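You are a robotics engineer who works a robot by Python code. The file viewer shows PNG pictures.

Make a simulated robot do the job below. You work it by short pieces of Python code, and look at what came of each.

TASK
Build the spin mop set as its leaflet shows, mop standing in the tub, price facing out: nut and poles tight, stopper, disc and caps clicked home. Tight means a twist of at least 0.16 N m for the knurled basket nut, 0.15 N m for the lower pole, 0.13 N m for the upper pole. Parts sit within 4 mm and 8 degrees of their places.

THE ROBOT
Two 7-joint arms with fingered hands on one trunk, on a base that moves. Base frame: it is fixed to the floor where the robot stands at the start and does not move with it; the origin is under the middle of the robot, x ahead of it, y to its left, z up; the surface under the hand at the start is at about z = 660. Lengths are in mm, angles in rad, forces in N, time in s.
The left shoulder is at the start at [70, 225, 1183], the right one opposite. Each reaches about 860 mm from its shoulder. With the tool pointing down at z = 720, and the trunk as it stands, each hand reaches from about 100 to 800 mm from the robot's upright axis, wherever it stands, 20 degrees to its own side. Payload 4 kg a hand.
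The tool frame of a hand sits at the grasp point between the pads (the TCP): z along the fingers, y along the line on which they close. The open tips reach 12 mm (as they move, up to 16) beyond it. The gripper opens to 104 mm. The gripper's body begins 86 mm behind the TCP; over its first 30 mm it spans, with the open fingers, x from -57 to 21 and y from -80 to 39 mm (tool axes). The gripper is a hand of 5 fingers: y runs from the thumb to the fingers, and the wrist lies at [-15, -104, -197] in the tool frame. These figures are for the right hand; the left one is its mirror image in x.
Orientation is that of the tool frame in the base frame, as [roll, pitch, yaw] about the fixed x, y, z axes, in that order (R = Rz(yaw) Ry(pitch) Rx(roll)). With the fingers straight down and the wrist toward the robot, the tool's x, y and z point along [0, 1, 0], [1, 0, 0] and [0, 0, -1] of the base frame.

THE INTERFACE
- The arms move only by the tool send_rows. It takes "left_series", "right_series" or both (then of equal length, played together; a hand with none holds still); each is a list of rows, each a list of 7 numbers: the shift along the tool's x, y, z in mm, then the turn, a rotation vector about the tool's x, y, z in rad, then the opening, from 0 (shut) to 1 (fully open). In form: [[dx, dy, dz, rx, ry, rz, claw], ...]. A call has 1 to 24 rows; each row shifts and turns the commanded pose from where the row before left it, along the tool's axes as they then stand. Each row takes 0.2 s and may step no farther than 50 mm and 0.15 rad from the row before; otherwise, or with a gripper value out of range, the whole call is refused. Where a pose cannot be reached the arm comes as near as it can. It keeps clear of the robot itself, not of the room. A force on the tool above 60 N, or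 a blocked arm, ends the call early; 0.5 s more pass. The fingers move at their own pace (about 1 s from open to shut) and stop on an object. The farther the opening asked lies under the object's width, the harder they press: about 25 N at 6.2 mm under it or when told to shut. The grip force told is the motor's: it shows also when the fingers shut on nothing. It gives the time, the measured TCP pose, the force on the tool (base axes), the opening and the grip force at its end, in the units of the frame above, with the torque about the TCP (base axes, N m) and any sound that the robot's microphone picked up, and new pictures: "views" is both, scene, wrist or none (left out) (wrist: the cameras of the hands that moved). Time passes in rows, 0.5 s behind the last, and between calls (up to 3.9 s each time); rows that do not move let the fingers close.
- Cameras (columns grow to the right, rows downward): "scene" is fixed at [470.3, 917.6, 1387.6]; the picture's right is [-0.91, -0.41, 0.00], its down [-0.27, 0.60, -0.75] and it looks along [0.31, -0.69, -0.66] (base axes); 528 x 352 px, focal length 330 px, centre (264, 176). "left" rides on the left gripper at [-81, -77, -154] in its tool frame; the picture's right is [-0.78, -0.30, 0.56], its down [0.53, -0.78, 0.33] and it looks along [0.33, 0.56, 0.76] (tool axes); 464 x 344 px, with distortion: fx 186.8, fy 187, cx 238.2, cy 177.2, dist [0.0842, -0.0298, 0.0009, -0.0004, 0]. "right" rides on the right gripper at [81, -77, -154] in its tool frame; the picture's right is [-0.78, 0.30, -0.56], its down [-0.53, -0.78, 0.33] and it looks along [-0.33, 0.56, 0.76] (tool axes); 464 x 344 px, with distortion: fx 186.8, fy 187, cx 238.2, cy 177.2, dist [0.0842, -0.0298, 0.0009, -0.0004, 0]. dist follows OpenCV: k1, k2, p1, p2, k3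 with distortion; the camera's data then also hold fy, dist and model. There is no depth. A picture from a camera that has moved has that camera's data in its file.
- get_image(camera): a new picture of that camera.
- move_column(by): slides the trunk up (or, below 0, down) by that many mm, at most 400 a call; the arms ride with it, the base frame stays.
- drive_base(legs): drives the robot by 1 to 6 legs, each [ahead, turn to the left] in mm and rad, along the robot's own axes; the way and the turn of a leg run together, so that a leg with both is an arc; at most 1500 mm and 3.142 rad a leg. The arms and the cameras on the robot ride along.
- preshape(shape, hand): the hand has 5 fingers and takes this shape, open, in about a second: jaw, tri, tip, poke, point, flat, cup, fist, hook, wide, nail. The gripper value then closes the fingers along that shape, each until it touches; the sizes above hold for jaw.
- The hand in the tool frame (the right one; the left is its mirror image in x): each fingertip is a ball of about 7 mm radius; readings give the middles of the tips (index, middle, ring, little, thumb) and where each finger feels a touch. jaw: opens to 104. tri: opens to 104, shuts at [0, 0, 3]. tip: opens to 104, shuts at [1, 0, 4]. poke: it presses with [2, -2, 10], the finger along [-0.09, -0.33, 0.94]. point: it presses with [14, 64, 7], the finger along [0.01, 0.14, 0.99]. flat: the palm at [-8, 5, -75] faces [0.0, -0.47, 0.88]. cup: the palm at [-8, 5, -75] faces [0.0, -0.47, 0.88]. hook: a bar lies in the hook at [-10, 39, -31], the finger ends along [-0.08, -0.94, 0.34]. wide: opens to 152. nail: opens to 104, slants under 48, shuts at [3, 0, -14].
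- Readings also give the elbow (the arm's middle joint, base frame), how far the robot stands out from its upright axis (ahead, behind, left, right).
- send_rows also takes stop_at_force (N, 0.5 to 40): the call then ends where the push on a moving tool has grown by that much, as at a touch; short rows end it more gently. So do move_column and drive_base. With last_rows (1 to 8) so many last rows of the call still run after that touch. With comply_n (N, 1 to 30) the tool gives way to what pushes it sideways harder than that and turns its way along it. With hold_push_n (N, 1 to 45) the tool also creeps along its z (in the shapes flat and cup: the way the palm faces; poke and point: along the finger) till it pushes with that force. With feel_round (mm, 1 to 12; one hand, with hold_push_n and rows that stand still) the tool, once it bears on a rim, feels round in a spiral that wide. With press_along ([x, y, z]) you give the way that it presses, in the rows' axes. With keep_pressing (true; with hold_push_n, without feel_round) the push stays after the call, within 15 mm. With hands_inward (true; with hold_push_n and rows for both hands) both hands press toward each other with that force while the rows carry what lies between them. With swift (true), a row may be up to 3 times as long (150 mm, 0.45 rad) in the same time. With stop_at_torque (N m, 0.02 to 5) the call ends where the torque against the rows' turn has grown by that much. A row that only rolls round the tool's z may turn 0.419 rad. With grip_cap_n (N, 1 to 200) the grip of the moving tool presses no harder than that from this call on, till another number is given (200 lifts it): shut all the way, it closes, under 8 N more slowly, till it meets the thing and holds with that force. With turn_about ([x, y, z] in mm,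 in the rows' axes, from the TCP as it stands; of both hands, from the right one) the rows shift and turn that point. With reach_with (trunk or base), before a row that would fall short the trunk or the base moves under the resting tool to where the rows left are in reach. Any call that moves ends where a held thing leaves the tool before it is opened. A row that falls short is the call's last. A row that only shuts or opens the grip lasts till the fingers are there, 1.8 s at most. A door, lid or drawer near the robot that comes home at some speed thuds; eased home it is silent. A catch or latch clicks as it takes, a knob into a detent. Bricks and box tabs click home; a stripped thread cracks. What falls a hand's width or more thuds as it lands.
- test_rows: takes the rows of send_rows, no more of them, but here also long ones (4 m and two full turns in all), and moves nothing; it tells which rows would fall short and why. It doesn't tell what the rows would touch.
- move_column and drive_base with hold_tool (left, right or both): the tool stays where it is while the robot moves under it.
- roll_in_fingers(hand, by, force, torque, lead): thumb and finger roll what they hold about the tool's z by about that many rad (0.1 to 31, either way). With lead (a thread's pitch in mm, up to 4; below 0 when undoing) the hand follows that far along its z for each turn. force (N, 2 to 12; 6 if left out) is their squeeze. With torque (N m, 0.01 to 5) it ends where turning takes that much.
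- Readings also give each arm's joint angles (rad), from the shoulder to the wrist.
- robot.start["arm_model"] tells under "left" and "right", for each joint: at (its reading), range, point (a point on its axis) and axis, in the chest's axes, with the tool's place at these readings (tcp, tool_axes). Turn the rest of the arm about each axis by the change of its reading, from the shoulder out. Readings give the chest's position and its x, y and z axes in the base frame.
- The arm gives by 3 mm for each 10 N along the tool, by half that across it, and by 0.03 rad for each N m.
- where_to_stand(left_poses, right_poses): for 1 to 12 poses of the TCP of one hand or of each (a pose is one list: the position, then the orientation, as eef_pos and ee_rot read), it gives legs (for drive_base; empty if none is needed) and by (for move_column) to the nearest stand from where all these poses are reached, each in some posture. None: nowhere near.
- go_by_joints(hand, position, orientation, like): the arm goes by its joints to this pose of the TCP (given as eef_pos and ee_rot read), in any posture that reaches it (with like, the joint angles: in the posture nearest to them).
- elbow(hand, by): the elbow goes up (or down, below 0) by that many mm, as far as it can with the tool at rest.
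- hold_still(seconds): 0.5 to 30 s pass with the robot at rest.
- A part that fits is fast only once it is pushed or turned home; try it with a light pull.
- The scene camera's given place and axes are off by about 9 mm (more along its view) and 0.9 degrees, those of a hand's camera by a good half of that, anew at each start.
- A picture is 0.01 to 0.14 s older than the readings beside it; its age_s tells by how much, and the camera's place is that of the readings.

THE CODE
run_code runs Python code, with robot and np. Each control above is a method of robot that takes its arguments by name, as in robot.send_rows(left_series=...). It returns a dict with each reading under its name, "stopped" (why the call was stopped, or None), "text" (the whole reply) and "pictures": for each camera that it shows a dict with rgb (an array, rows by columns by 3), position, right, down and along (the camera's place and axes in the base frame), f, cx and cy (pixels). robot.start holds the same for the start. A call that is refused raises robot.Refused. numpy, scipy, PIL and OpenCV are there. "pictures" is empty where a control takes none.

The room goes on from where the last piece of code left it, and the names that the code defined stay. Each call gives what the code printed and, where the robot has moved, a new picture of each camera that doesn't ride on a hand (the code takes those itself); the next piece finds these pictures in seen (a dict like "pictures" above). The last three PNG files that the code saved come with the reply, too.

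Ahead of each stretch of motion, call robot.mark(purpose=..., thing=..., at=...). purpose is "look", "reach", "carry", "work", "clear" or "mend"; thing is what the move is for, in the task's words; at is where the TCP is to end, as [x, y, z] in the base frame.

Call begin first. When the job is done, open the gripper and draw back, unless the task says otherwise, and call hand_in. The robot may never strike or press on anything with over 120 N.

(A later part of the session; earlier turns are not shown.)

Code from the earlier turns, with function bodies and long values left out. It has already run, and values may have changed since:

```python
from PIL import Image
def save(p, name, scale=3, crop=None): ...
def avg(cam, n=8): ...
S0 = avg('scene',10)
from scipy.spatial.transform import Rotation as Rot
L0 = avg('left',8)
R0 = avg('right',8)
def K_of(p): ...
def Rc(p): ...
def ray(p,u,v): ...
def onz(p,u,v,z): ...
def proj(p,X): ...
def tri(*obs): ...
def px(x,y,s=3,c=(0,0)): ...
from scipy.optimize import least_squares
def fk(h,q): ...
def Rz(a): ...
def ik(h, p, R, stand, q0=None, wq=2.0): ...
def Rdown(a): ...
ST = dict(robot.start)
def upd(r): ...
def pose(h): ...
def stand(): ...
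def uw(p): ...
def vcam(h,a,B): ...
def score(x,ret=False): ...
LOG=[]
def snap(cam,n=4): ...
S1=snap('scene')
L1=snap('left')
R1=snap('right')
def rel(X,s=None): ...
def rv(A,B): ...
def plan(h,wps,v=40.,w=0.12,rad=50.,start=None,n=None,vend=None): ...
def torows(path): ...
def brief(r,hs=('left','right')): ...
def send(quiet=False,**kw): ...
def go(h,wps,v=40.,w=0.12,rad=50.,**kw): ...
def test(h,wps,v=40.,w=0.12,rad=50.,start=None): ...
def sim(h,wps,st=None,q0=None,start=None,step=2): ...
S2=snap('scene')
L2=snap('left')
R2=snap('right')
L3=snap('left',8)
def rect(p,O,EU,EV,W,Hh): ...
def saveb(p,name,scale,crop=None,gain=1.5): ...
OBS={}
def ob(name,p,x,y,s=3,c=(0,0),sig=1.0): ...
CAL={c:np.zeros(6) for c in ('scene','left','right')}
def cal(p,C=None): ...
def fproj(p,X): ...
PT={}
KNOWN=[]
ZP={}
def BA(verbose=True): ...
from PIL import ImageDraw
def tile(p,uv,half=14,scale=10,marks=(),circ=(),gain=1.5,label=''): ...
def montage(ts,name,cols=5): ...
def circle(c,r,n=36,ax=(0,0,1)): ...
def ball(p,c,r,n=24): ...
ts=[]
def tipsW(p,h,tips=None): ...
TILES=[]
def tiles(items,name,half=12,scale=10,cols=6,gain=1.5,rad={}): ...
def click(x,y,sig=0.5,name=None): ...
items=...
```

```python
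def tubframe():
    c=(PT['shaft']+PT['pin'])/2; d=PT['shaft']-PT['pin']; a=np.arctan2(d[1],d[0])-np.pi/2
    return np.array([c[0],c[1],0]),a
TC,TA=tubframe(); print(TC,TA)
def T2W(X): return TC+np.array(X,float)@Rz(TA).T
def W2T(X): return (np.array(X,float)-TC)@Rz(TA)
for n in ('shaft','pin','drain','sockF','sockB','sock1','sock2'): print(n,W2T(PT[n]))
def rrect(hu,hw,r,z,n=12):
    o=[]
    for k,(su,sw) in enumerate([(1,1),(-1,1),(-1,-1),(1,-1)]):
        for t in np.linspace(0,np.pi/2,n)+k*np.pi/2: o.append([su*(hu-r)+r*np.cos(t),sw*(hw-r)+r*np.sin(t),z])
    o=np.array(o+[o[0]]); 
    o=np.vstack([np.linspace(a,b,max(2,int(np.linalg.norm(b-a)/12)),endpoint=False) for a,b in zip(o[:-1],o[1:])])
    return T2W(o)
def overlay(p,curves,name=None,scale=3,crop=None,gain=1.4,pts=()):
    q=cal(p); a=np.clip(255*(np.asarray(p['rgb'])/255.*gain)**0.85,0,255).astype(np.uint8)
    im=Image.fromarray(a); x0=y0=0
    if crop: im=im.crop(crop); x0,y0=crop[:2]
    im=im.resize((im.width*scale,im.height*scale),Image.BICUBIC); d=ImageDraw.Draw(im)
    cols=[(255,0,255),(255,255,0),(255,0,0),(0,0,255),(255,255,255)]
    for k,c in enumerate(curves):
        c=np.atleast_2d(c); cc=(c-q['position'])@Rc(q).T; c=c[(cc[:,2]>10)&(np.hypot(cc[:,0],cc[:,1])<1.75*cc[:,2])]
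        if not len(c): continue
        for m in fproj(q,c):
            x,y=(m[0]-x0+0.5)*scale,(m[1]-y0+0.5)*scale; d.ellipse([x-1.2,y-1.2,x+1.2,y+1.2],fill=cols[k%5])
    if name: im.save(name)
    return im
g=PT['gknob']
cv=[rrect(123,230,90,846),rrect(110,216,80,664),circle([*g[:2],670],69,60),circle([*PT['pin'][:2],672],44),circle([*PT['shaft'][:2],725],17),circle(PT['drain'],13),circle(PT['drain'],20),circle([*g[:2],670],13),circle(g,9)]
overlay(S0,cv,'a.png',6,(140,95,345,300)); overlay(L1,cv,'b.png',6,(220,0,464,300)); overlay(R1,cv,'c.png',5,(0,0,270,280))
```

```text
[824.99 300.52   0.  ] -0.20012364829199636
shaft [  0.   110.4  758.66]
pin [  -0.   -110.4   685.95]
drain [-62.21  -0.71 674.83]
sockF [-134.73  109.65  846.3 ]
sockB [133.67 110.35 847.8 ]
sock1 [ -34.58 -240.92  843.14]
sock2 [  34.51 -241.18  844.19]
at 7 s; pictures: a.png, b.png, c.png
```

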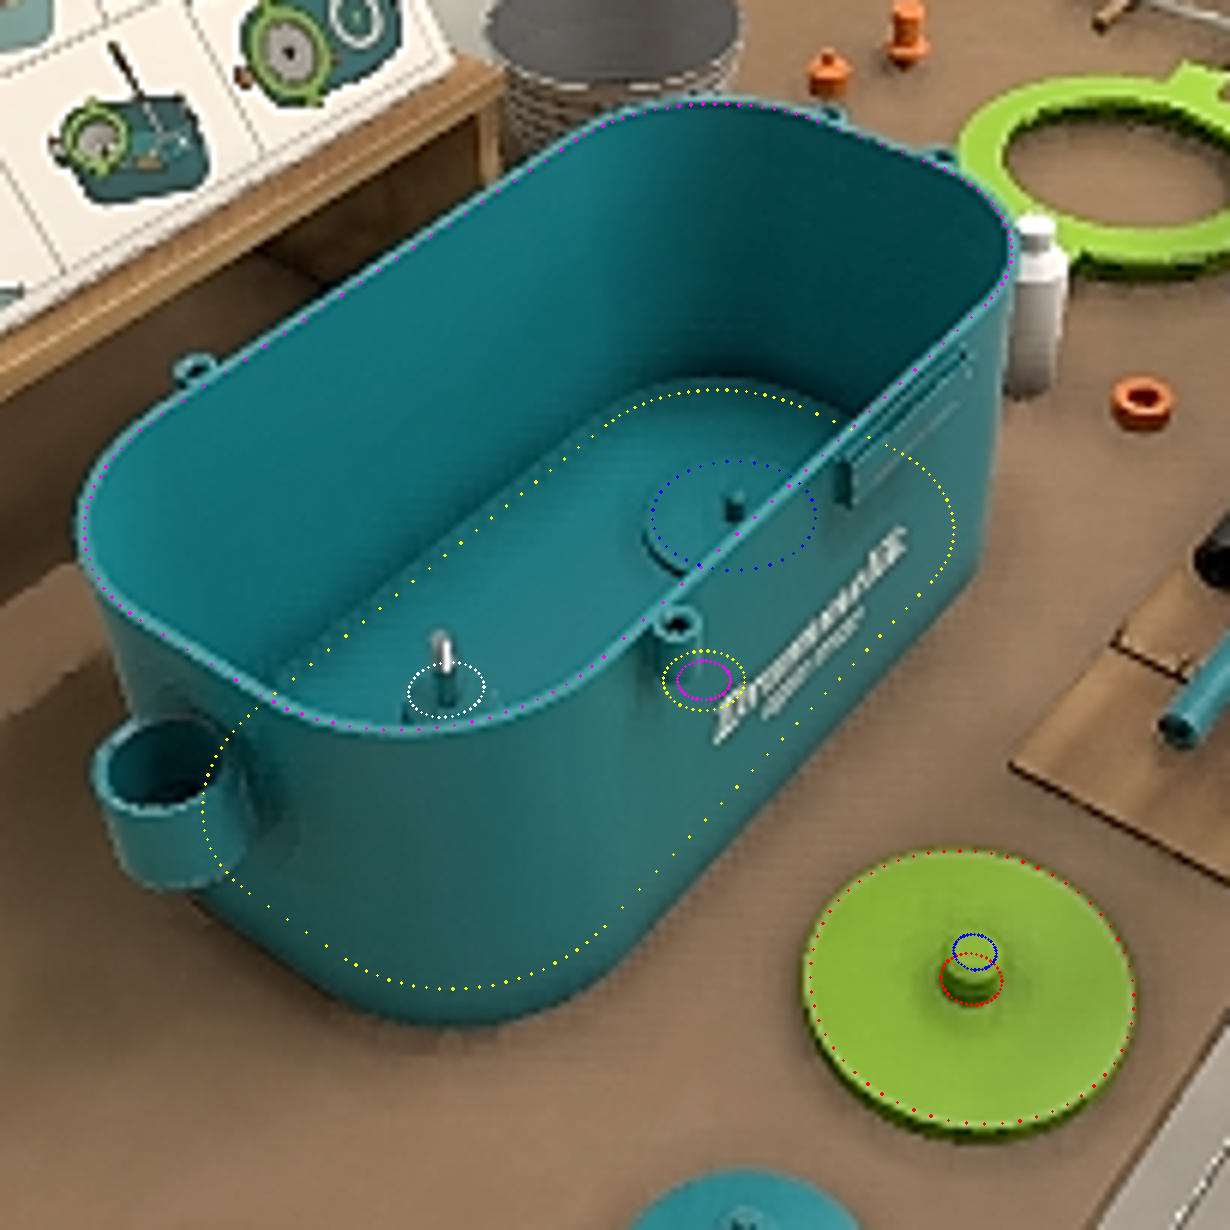

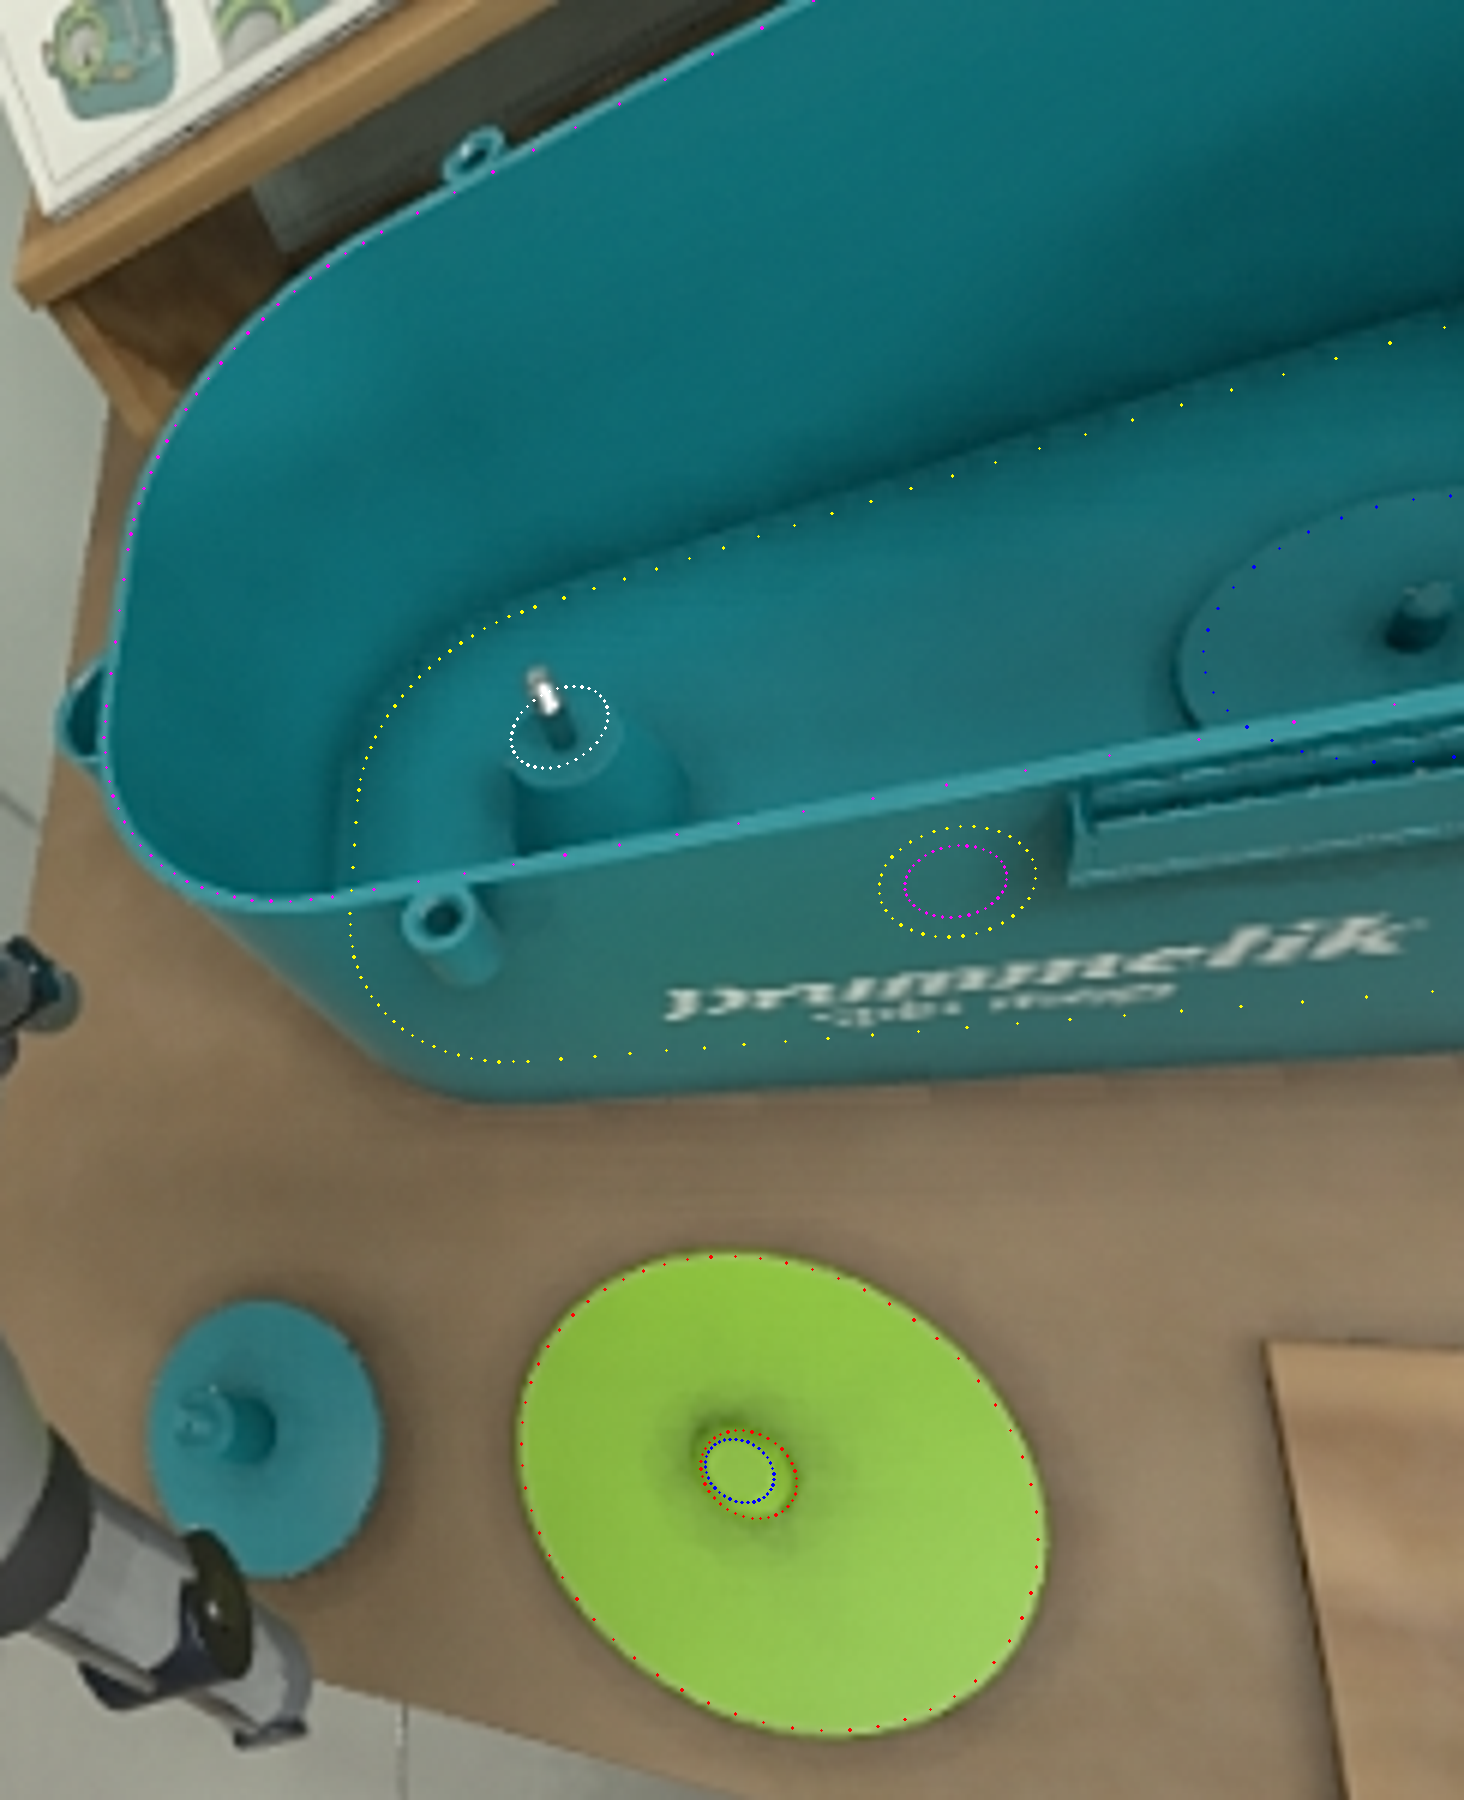

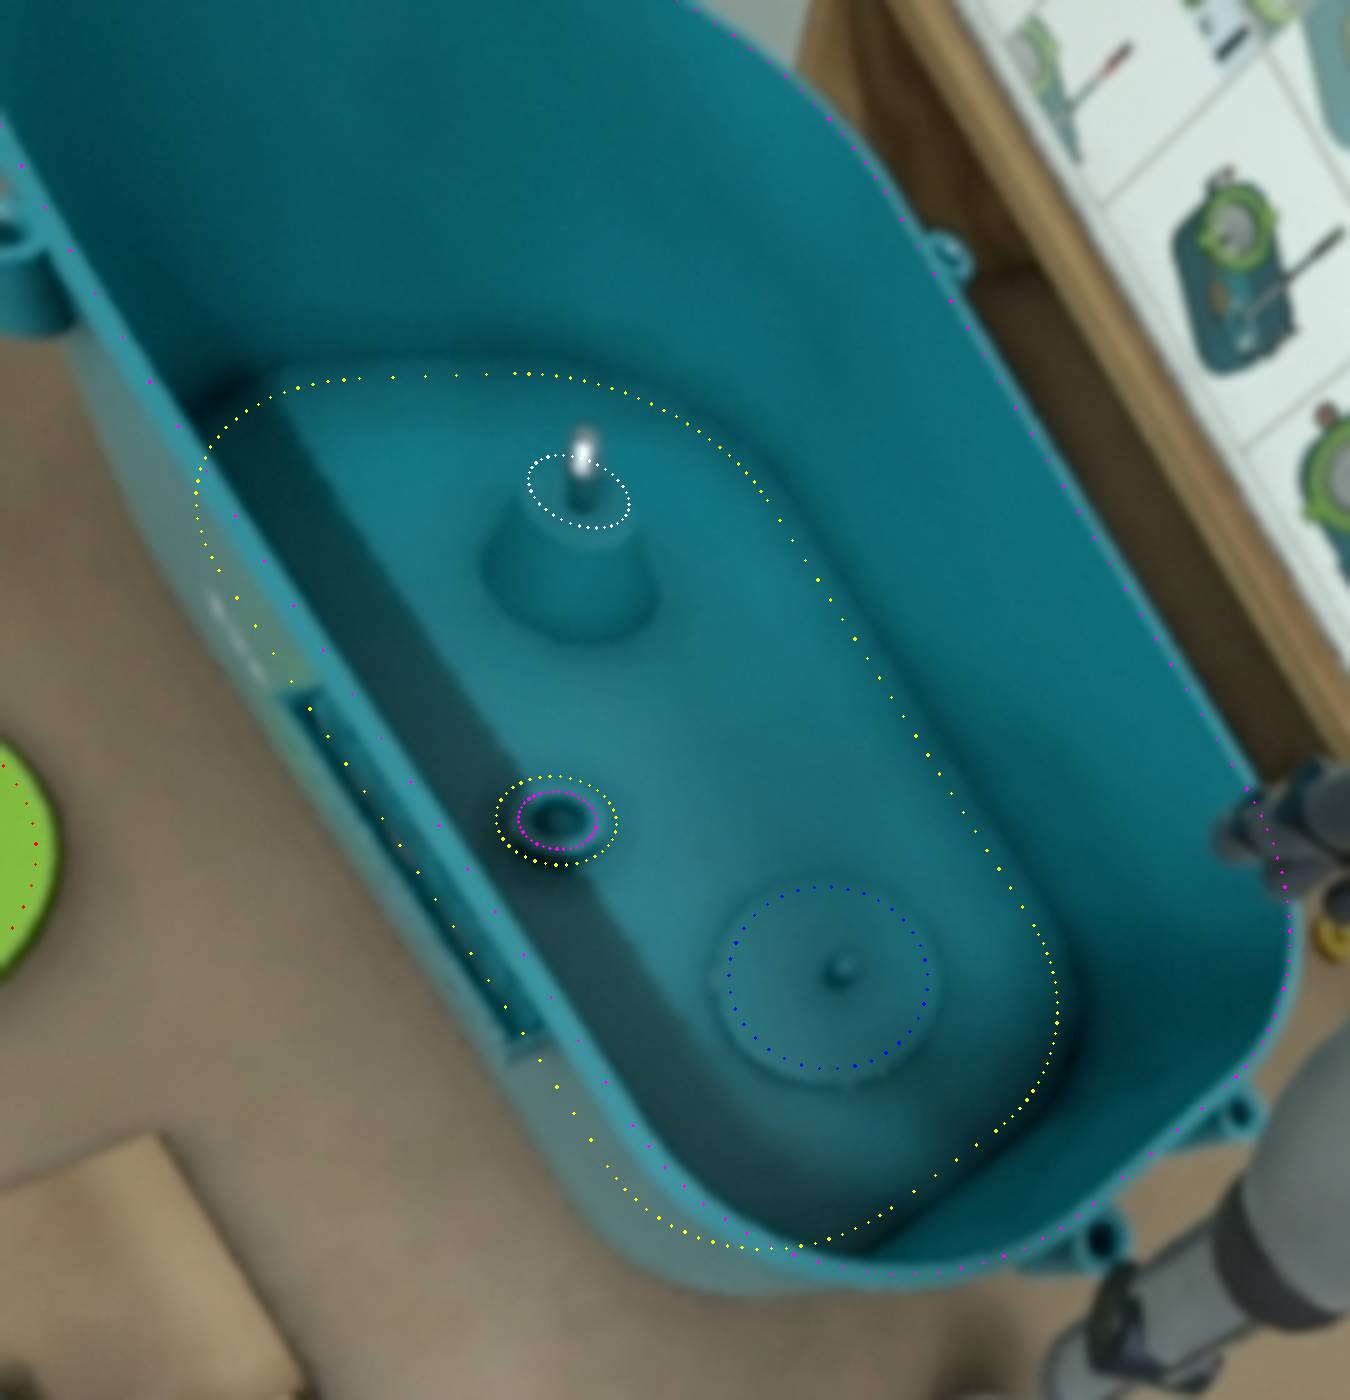

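```python
def sd_tub(X):
    t=W2T(X); d=np.abs(t[:,:2])-[123-90,230-90]
    s=np.linalg.norm(np.maximum(d,0),axis=1)+np.minimum(d.max(1),0)-90
    a=np.abs(s)-2.5; b=t[:,2]-848
    return np.where(b>0,np.hypot(np.maximum(a,0),b),a)
def sd_box(t,lo,hi):
    c=(np.array(lo)+hi)/2; d=np.abs(t-c)-(np.array(hi)-lo)/2
    return np.linalg.norm(np.maximum(d,0),axis=1)+np.minimum(d.max(1),0)
def sd_cyl(X,c,r,z1):
    d=np.c_[np.linalg.norm(X[:,:2]-c[:2],axis=1)-r,X[:,2]-z1]
    return np.linalg.norm(np.maximum(d,0),axis=1)+np.minimum(d.max(1),0)
print([W2T(PT[n]) for n in ('leafBL','leafBR','leafTL','leafTR')])
CYL={'bottle':(PT['bottle'],20,768),'basket':(np.array([1033,-126]),78,765),'teal':(PT['tstud'],15,732),'card':(np.array([569,-446]),55,740),'holder':(T2W([0,257,0]),28,815)}
def sd_env(X):
    t=W2T(X); o={'tub':sd_tub(X),'table':sd_box(t,[-360,-860,0],[420,380,660]),'stand':sd_box(t,[195,-160,0],[400,300,862]),'wall':440-t[:,0]}
    n=np.array([-0.887,0,0.461]); q=t-W2T(PT['leafBL']); ev_=np.array([0.461,0,0.887])
    o['leaf']=sd_box(np.c_[q@n,q[:,1],q@ev_],[-5,-425,0],[0,0,300])
    for k,(c,r,z) in CYL.items(): o[k]=sd_cyl(X,np.array(c),r,z)
    return o
def body(h,p,R,elb=None,sh=None):
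    m=1 if h=='right' else -1
    S=[('palm',[-15,10,-70],40),('palm',[-15,-30,-105],40),('flange',[-15,-71,-153],42),('wrist',[-15,-104,-197],47),('cam',[85,-84,-163],24),('cam',[50,-84,-165],14)]
    N=[s[0] for s in S]; X=[p+R@(np.array(s[1])*[m,1,1]) for s in S]; r=[s[2] for s in S]
    if elb is not None:
        wr=X[3]
        for f in np.linspace(0.12,1,8): N.append('fore' if f<1 else 'elbow'); X.append(wr+(elb-wr)*f); r.append(45 if f<1 else 52)
        if sh is not None:
            for f in (0.25,0.5): N.append('upper'); X.append(elb+(sh-elb)*f); r.append(55)
    return N,np.array(X),np.array(r)
def clear(h,p,R,elb=None,sh=None):
    N,X,r=body(h,np.array(p,float),R,elb,sh); best=[]
    for k,d in sd_env(X).items():
        d=d-r; i=d.argmin(); best.append((round(float(d[i])),N[i],k))
    return sorted(best)[:2]
def sim(h,wps,st=None,q0=None,start=None,step=3,rad=50.):
    st=st or stand(); q=np.array(ST[h+'_joint angles'] if q0 is None else q0)
    path=plan(h,wps,start=start,rad=rad)
    for i,(p,R,g) in enumerate(path):
        q,e,pts=ik(h,p,R,st,q)
        if i%step==0 or i==len(path)-1: print(p.round(0),'e=%.0f'%e,q,'elb',pts[3].round(0),clear(h,p,R,pts[3],pts[1]))
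    return q
g=PT['gknob']; pin=PT['pin']
q=sim('left',[([700,470,930],Rdown(-0.5)),([g[0],g[1],800],Rdown(-0.7)),([g[0],g[1],682],Rdown(-0.7))])
print()
q=sim('left',[([g[0]+10,g[1]-5,890],Rdown(-0.9)),([pin[0],pin[1],905],Rdown(-1.6)),([pin[0],pin[1],692],Rdown(-1.6))],q0=q,start=(np.array([g[0],g[1],682]),Rdown(-0.7)))
```

```text
[array([207.18, 283.04, 864.07]), array([ 204.26, -137.05,  863.87]), array([ 356.13,  281.37, 1125.56]), array([ 350.49, -139.39, 1126.35])]
[1018.  559.  991.] e=0 [ 0.74  0.24 -0.07  1.3   0.74 -0.84  0.04] elb [547. 505. 960.] [(144, 'fore', 'tub'), (144, 'palm', 'leaf')]
[935. 536. 975.] e=0 [ 0.6   0.38 -0.11  1.59  0.85 -1.08 -0.02] elb [494. 534. 942.] [(153, 'palm', 'tub'), (180, 'palm', 'holder')]
[828. 506. 955.] e=0 [ 0.46  0.56 -0.13  1.89  0.99 -1.33 -0.09] elb [431. 568. 941.] [(134, 'palm', 'tub'), (169, 'palm', 'holder')]
[722. 476. 932.] e=0 [ 0.31  0.72 -0.13  2.16  1.09 -1.5  -0.14] elb [372. 593. 952.] [(114, 'palm', 'tub'), (186, 'palm', 'holder')]
[639. 442. 860.] e=0 [-0.09  0.78 -0.06  2.33  1.06 -1.36 -0.32] elb [278. 576. 947.] [(68, 'palm', 'tub'), (197, 'palm', 'teal')]
[587. 418. 763.] e=0 [-0.4   0.73 -0.1   2.26  0.96 -1.1  -0.59] elb [209. 541. 949.] [(76, 'palm', 'tub'), (133, 'palm', 'table')]
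[587. 418. 682.] e=0 [-0.39  0.65 -0.21  2.03  0.93 -0.95 -0.76] elb [211. 518. 932.] [(52, 'palm', 'table'), (76, 'palm', 'tub')]

[587. 418. 682.] e=0 [-0.39  0.65 -0.21  2.03  0.93 -0.95 -0.76] elb [211. 518. 932.] [(52, 'palm', 'table'), (76, 'palm', 'tub')]
[591. 416. 774.] e=0 [-0.33  0.77 -0.13  2.26  1.03 -1.15 -0.63] elb [223. 555. 953.] [(70, 'palm', 'tub'), (144, 'palm', 'table')]
[610. 399. 885.] e=0 [ 0.    0.84 -0.16  2.41  1.25 -1.43 -0.47] elb [294. 596. 962.] [(98, 'palm', 'tub'), (242, 'palm', 'teal')]
[690. 313. 897.] e=0 [ 0.46  0.51 -0.54  2.18  1.19 -1.63 -0.51] elb [441. 548. 929.] [(79, 'palm', 'tub'), (204, 'elbow', 'teal')]
[771. 227. 903.] e=0 [ 0.72  0.19 -0.74  1.78  1.19 -1.67 -0.71] elb [550. 479. 948.] [(119, 'palm', 'tub'), (191, 'elbow', 'teal')]
[803. 192. 815.] e=0 [ 0.69  0.09 -0.85  1.46  1.13 -1.52 -0.99] elb [557. 443. 939.] [(70, 'palm', 'tub'), (140, 'palm', 'stand')]
[803. 192. 703.] e=0 [ 0.6   0.05 -0.9   1.2   1.09 -1.32 -1.23] elb [539. 424. 919.] [(5, 'cam', 'tub'), (73, 'palm', 'table')]
[803. 192. 692.] e=0 [ 0.6   0.05 -0.9   1.16  1.09 -1.3  -1.25] elb [538. 421. 918.] [(0, 'cam', 'tub'), (62, 'palm', 'table')]
at 7 s; pictures: none, as the robot has not moved
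```

```python
q=sim('left',[([pin[0],pin[1],692],Rdown(-1.97))],q0=[0.72,0.19,-0.74,1.78,1.19,-1.67,-0.71],start=(np.array([pin[0],pin[1],905]),Rdown(-1.97)))
Rg=Rdown(-0.9)
tcp_g=np.array([g[0],g[1],0])-Rg@[2.5,0,0]
robot.mark(purpose='reach',thing='green disc',at=[*tcp_g[:2],682])
r=go('left',[([700,470,930],Rdown(-0.6),1.0),([*tcp_g[:2],830],Rg,1.0),([*tcp_g[:2],745],Rg,1.0)])
r=upd(robot.preshape(shape='tri',hand='left')); brief(r,('left',)); print(ST['left_fingertips'])
L4=snap('left'); S4=snap('scene')
cv=[circle([*g[:2],669],70.5,60),circle([*g[:2],669],12.5),circle(g,9.5),circle([*g[:2],683],12.5),tipsW(L4,'left',ST['left_fingertips'])]
overlay(L4,cv,'a.png',3); overlay(L4,cv,'b.png',10,(200,170,340,310))
```

```text
[803. 192. 905.] e=0 [ 0.89 -0.   -0.82  1.39  1.33 -1.81 -1.17] elb [609. 430. 988.] [(124, 'palm', 'tub'), (174, 'palm', 'stand')]
[803. 192. 814.] e=0 [ 0.79  0.01 -0.88  1.27  1.25 -1.67 -1.34] elb [586. 426. 961.] [(70, 'palm', 'tub'), (143, 'palm', 'stand')]
[803. 192. 703.] e=0 [ 0.71 -0.04 -0.94  0.97  1.19 -1.48 -1.59] elb [574. 403. 943.] [(29, 'fore', 'tub'), (73, 'palm', 'table')]
[803. 192. 692.] e=0 [ 0.71 -0.05 -0.94  0.93  1.19 -1.46 -1.62] elb [575. 399. 943.] [(23, 'fore', 'tub'), (62, 'palm', 'table')]
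t=10.9 stopped=None
 left p=[586.9 420.1 743.2] yaw=-0.899 z=[0.008, 0.0, -1.0] F=[0.9, 0.7, -0.5] T=[-0.01, -0.02, 0.03] gap=103.8 gf=0.0 elbow=[224.6, 542.6, 942.7] q=[-0.34, 0.72, -0.13, 2.16, 1.08, -1.16, -0.86]
 left joints allow a turn about the tool's z of: [4.014, -1.396]
t=11.8 stopped=None
 left p=[587.2 419.8 743.8] yaw=-0.900 z=[0.006, -0.001, -1.0] F=[0.0, 0.0, -0.5] T=[0.0, 0.0, -0.01] gap=102.0 gf=0.1 elbow=[224.6, 542.6, 942.7] q=[-0.34, 0.72, -0.13, 2.16, 1.08, -1.16, -0.85]
[[-7.9, 57.9, 3.3], [8.8, 58.9, 4.0], [24.7, -7.0, -52.2], [36.4, -8.3, -55.9], [0.0, -58.9, 2.7]]
at 12 s; pictures: scene, a.png, b.png
```

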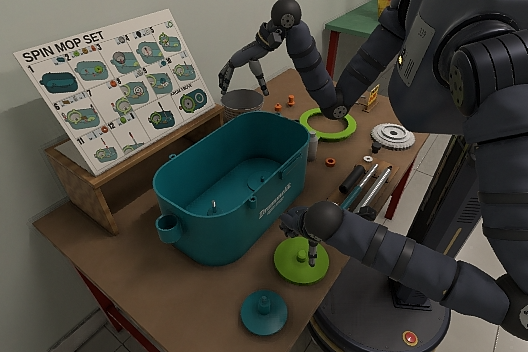

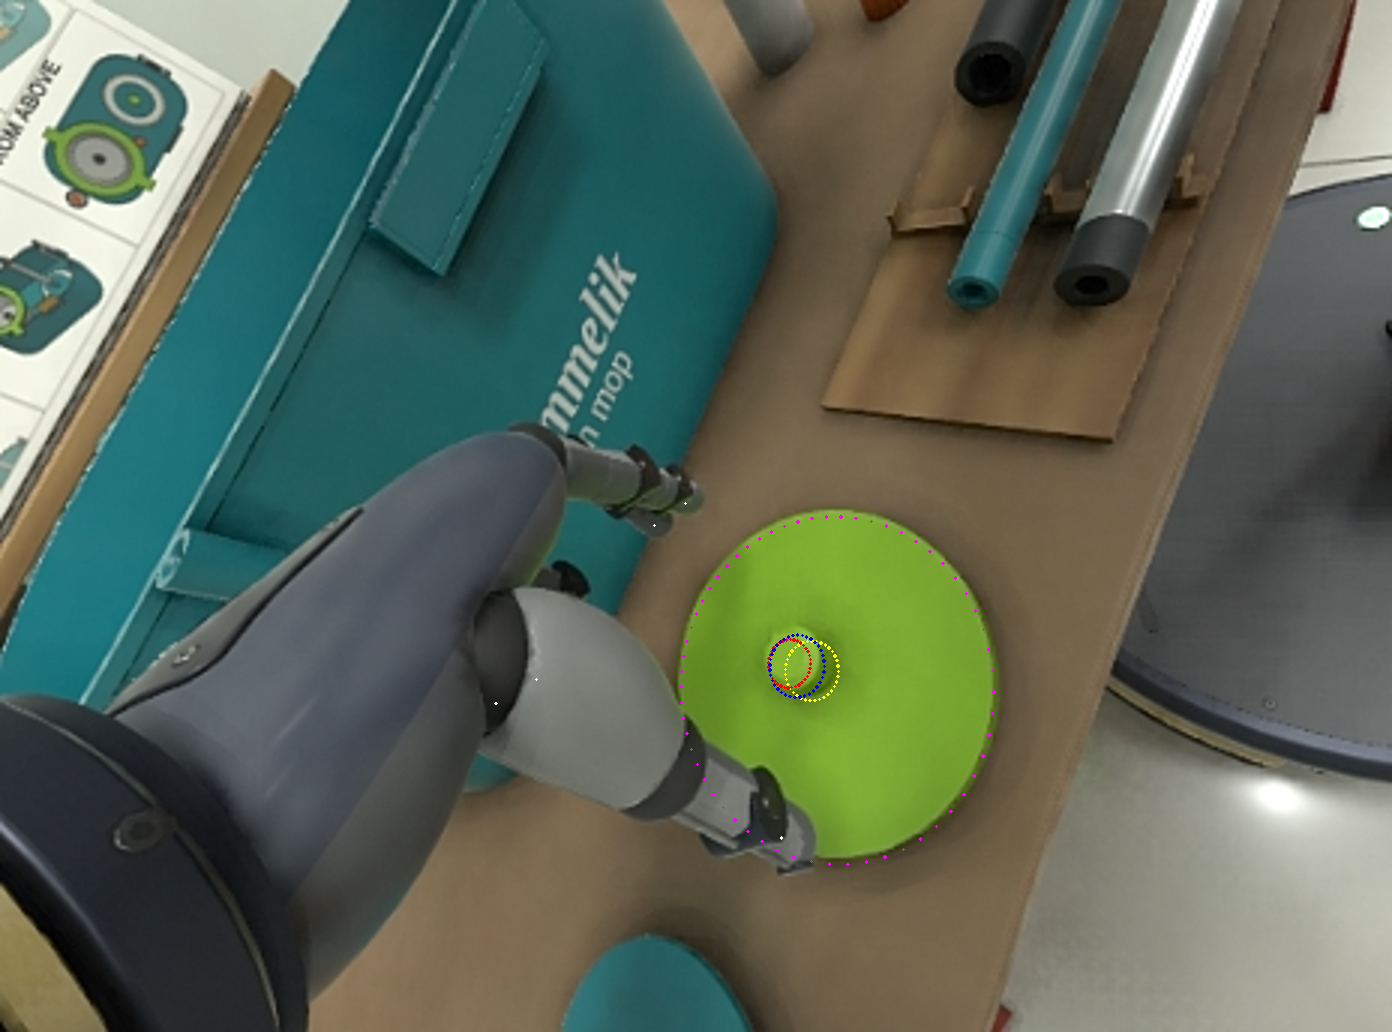

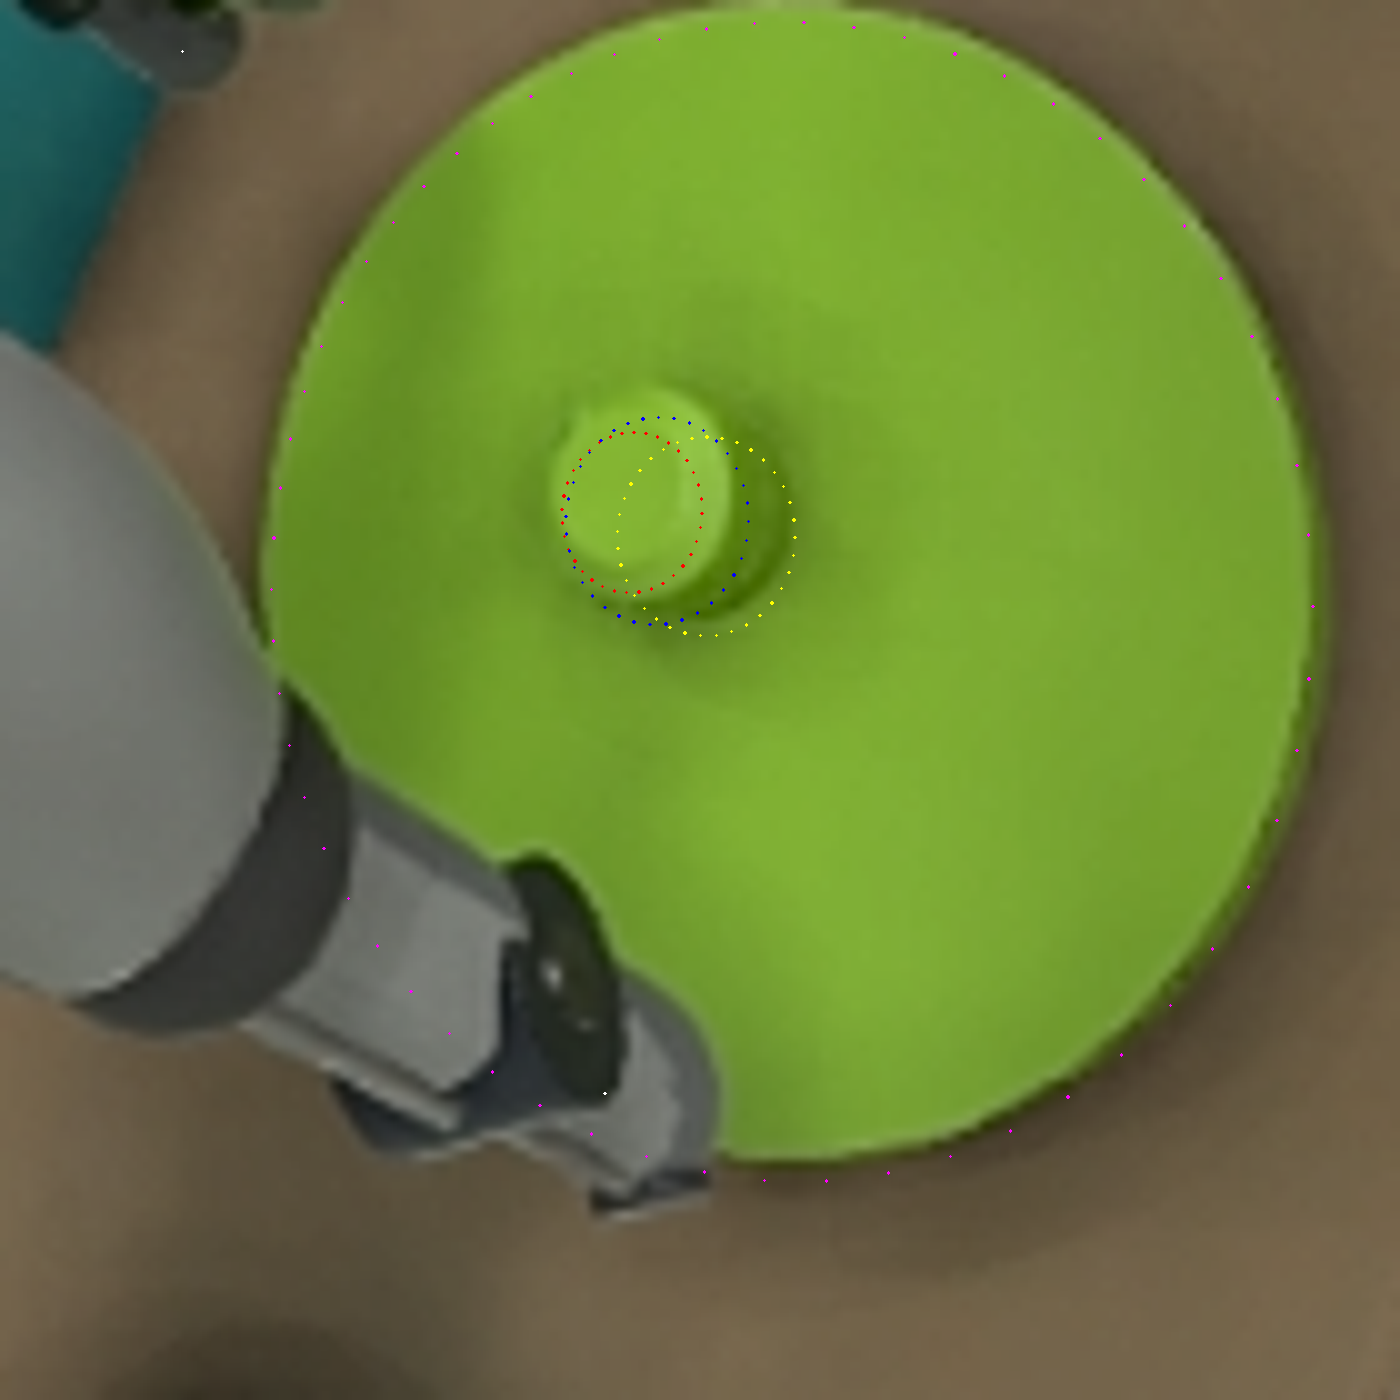

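```python
ob('gknob',L4,622,488,10,(200,170),0.5); ob('bFL',L4,823,405); ob('bNL',L4,1113,439); ob('sockF',L4,174,560,sig=1.0); ob('leafBR',L4,243,91)
BA(['gknob','pin','shaft','bFL','bNL','sockF','drain','leafBR'])
g=PT['gknob']; pin=PT['pin']
cv=[circle([*g[:2],670],70.5,60),circle([*g[:2],670],12.5),circle(g,9.5),circle([*g[:2],685],12.5),tipsW(L4,'left',ST['left_fingertips'])]
overlay(L4,cv,'b.png',10,(200,160,340,300))
```

```text
scene [ 2.82 -2.38  3.5  -1.66  1.59  8.81] +- [3.09 4.01 2.48 4.35 3.48 3.  ]
left [ -0.14  -1.63   0.77   4.76  -9.05 -13.07] +- [0.85 1.12 1.18 2.68 2.29 2.03]
right [-0.05 -1.27 -8.65  0.44 -1.84 -4.58] +- [1.26 0.96 1.54 2.61 3.81 1.56]
leafBR [995.5 125.7 866.5] +- [2.7 1.7 1.8] {0: 0.9, 1: 0.9, 5: 1.1, 8: 0.7, 11: 0.3}
gknob [585.9 416.9 691.9] +- [0.9 0.7 2. ] {0: 0.2, 1: 0.3, 4: 0.1, 11: 0.4}
shaft [845.7 407.9 760.4] +- [1.  0.8 1.6] {0: 0.3, 1: 0.1, 4: 0.4, 5: 0.1, 7: 0.4, 8: 0.1}
bFL [611.9 286.6 662.6] +- [1.2 1.2 2.6] {0: 0.6, 1: 0.5, 4: 0.5, 5: 0.7, 11: 0.9}
bNL [489.7 313.9 666. ] +- [1.1 1.4 3. ] {0: 0.5, 1: 0.4, 4: 0.7, 11: 0.9}
sockF [713.5 434.1 849.7] +- [0.7 0.7 1.5] {0: 0.2, 4: 0.9, 7: 0.2, 11: 1.2}
pin [801.8 191.8 688.4] +- [1.2 1.  2. ] {0: 0.3, 4: 0.1, 5: 0.1, 8: 0.1}
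drain [762.9 311.5 676.8] +- [1.  0.9 2.1] {5: 0.1, 7: 0.1, 8: 0.3}
known [(1, [-0.9, -1.2]), (1, [-0.3, -1.5]), (1, [-0.7, -1.5]), (2, [-0.4, 0.5]), (2, [-1.0, -0.1]), (2, [-0.5, 0.5])]
at 12 s; pictures: b.png
```

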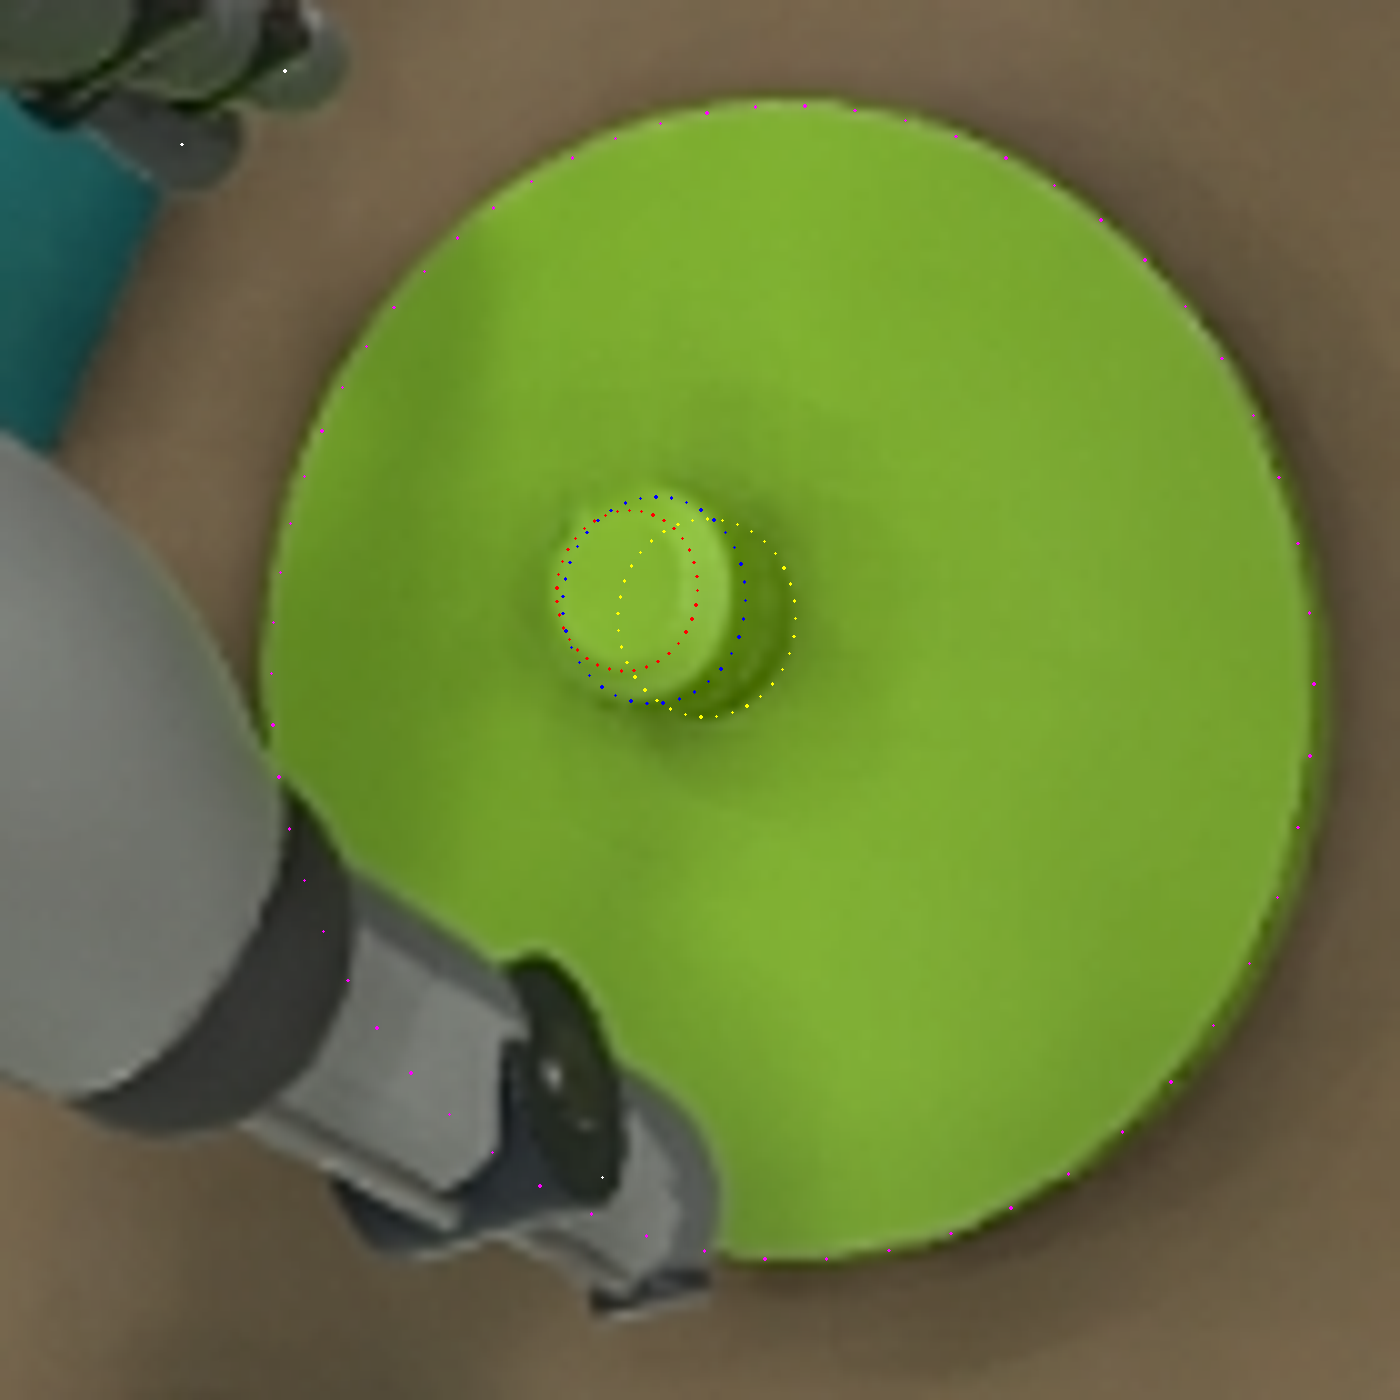

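```python
TC,TA=tubframe()
r=go('left',[([g[0],g[1],720],Rg,0.55),([g[0],g[1],692],Rg,0.42)],v=14)
print(ST['left_fingertips'])
L5=snap('left'); cv[-1]=tipsW(L5,'left',ST['left_fingertips']); overlay(L5,cv,'b.png',10,(170,140,330,300))
```

```text
t=13.5 stopped=None
 left p=[583.7 417.2 691.3] yaw=-0.903 z=[0.001, 0.003, -1.0] F=[0.6, 0.6, 0.1] T=[-0.01, 0.01, 0.0] gap=44.5 gf=0.0 elbow=[224.0, 524.3, 932.3] q=[-0.34, 0.67, -0.2, 2.02, 1.05, -1.07, -0.96]
 left joints allow a turn about the tool's z of: [3.84, -1.222]
[[-7.8, 28.1, 3.5], [9.0, 27.4, 2.9], [24.7, -7.8, -55.9], [35.7, -7.9, -61.9], [0.6, -29.4, 2.5]]
at 13 s; pictures: scene, b.png
```

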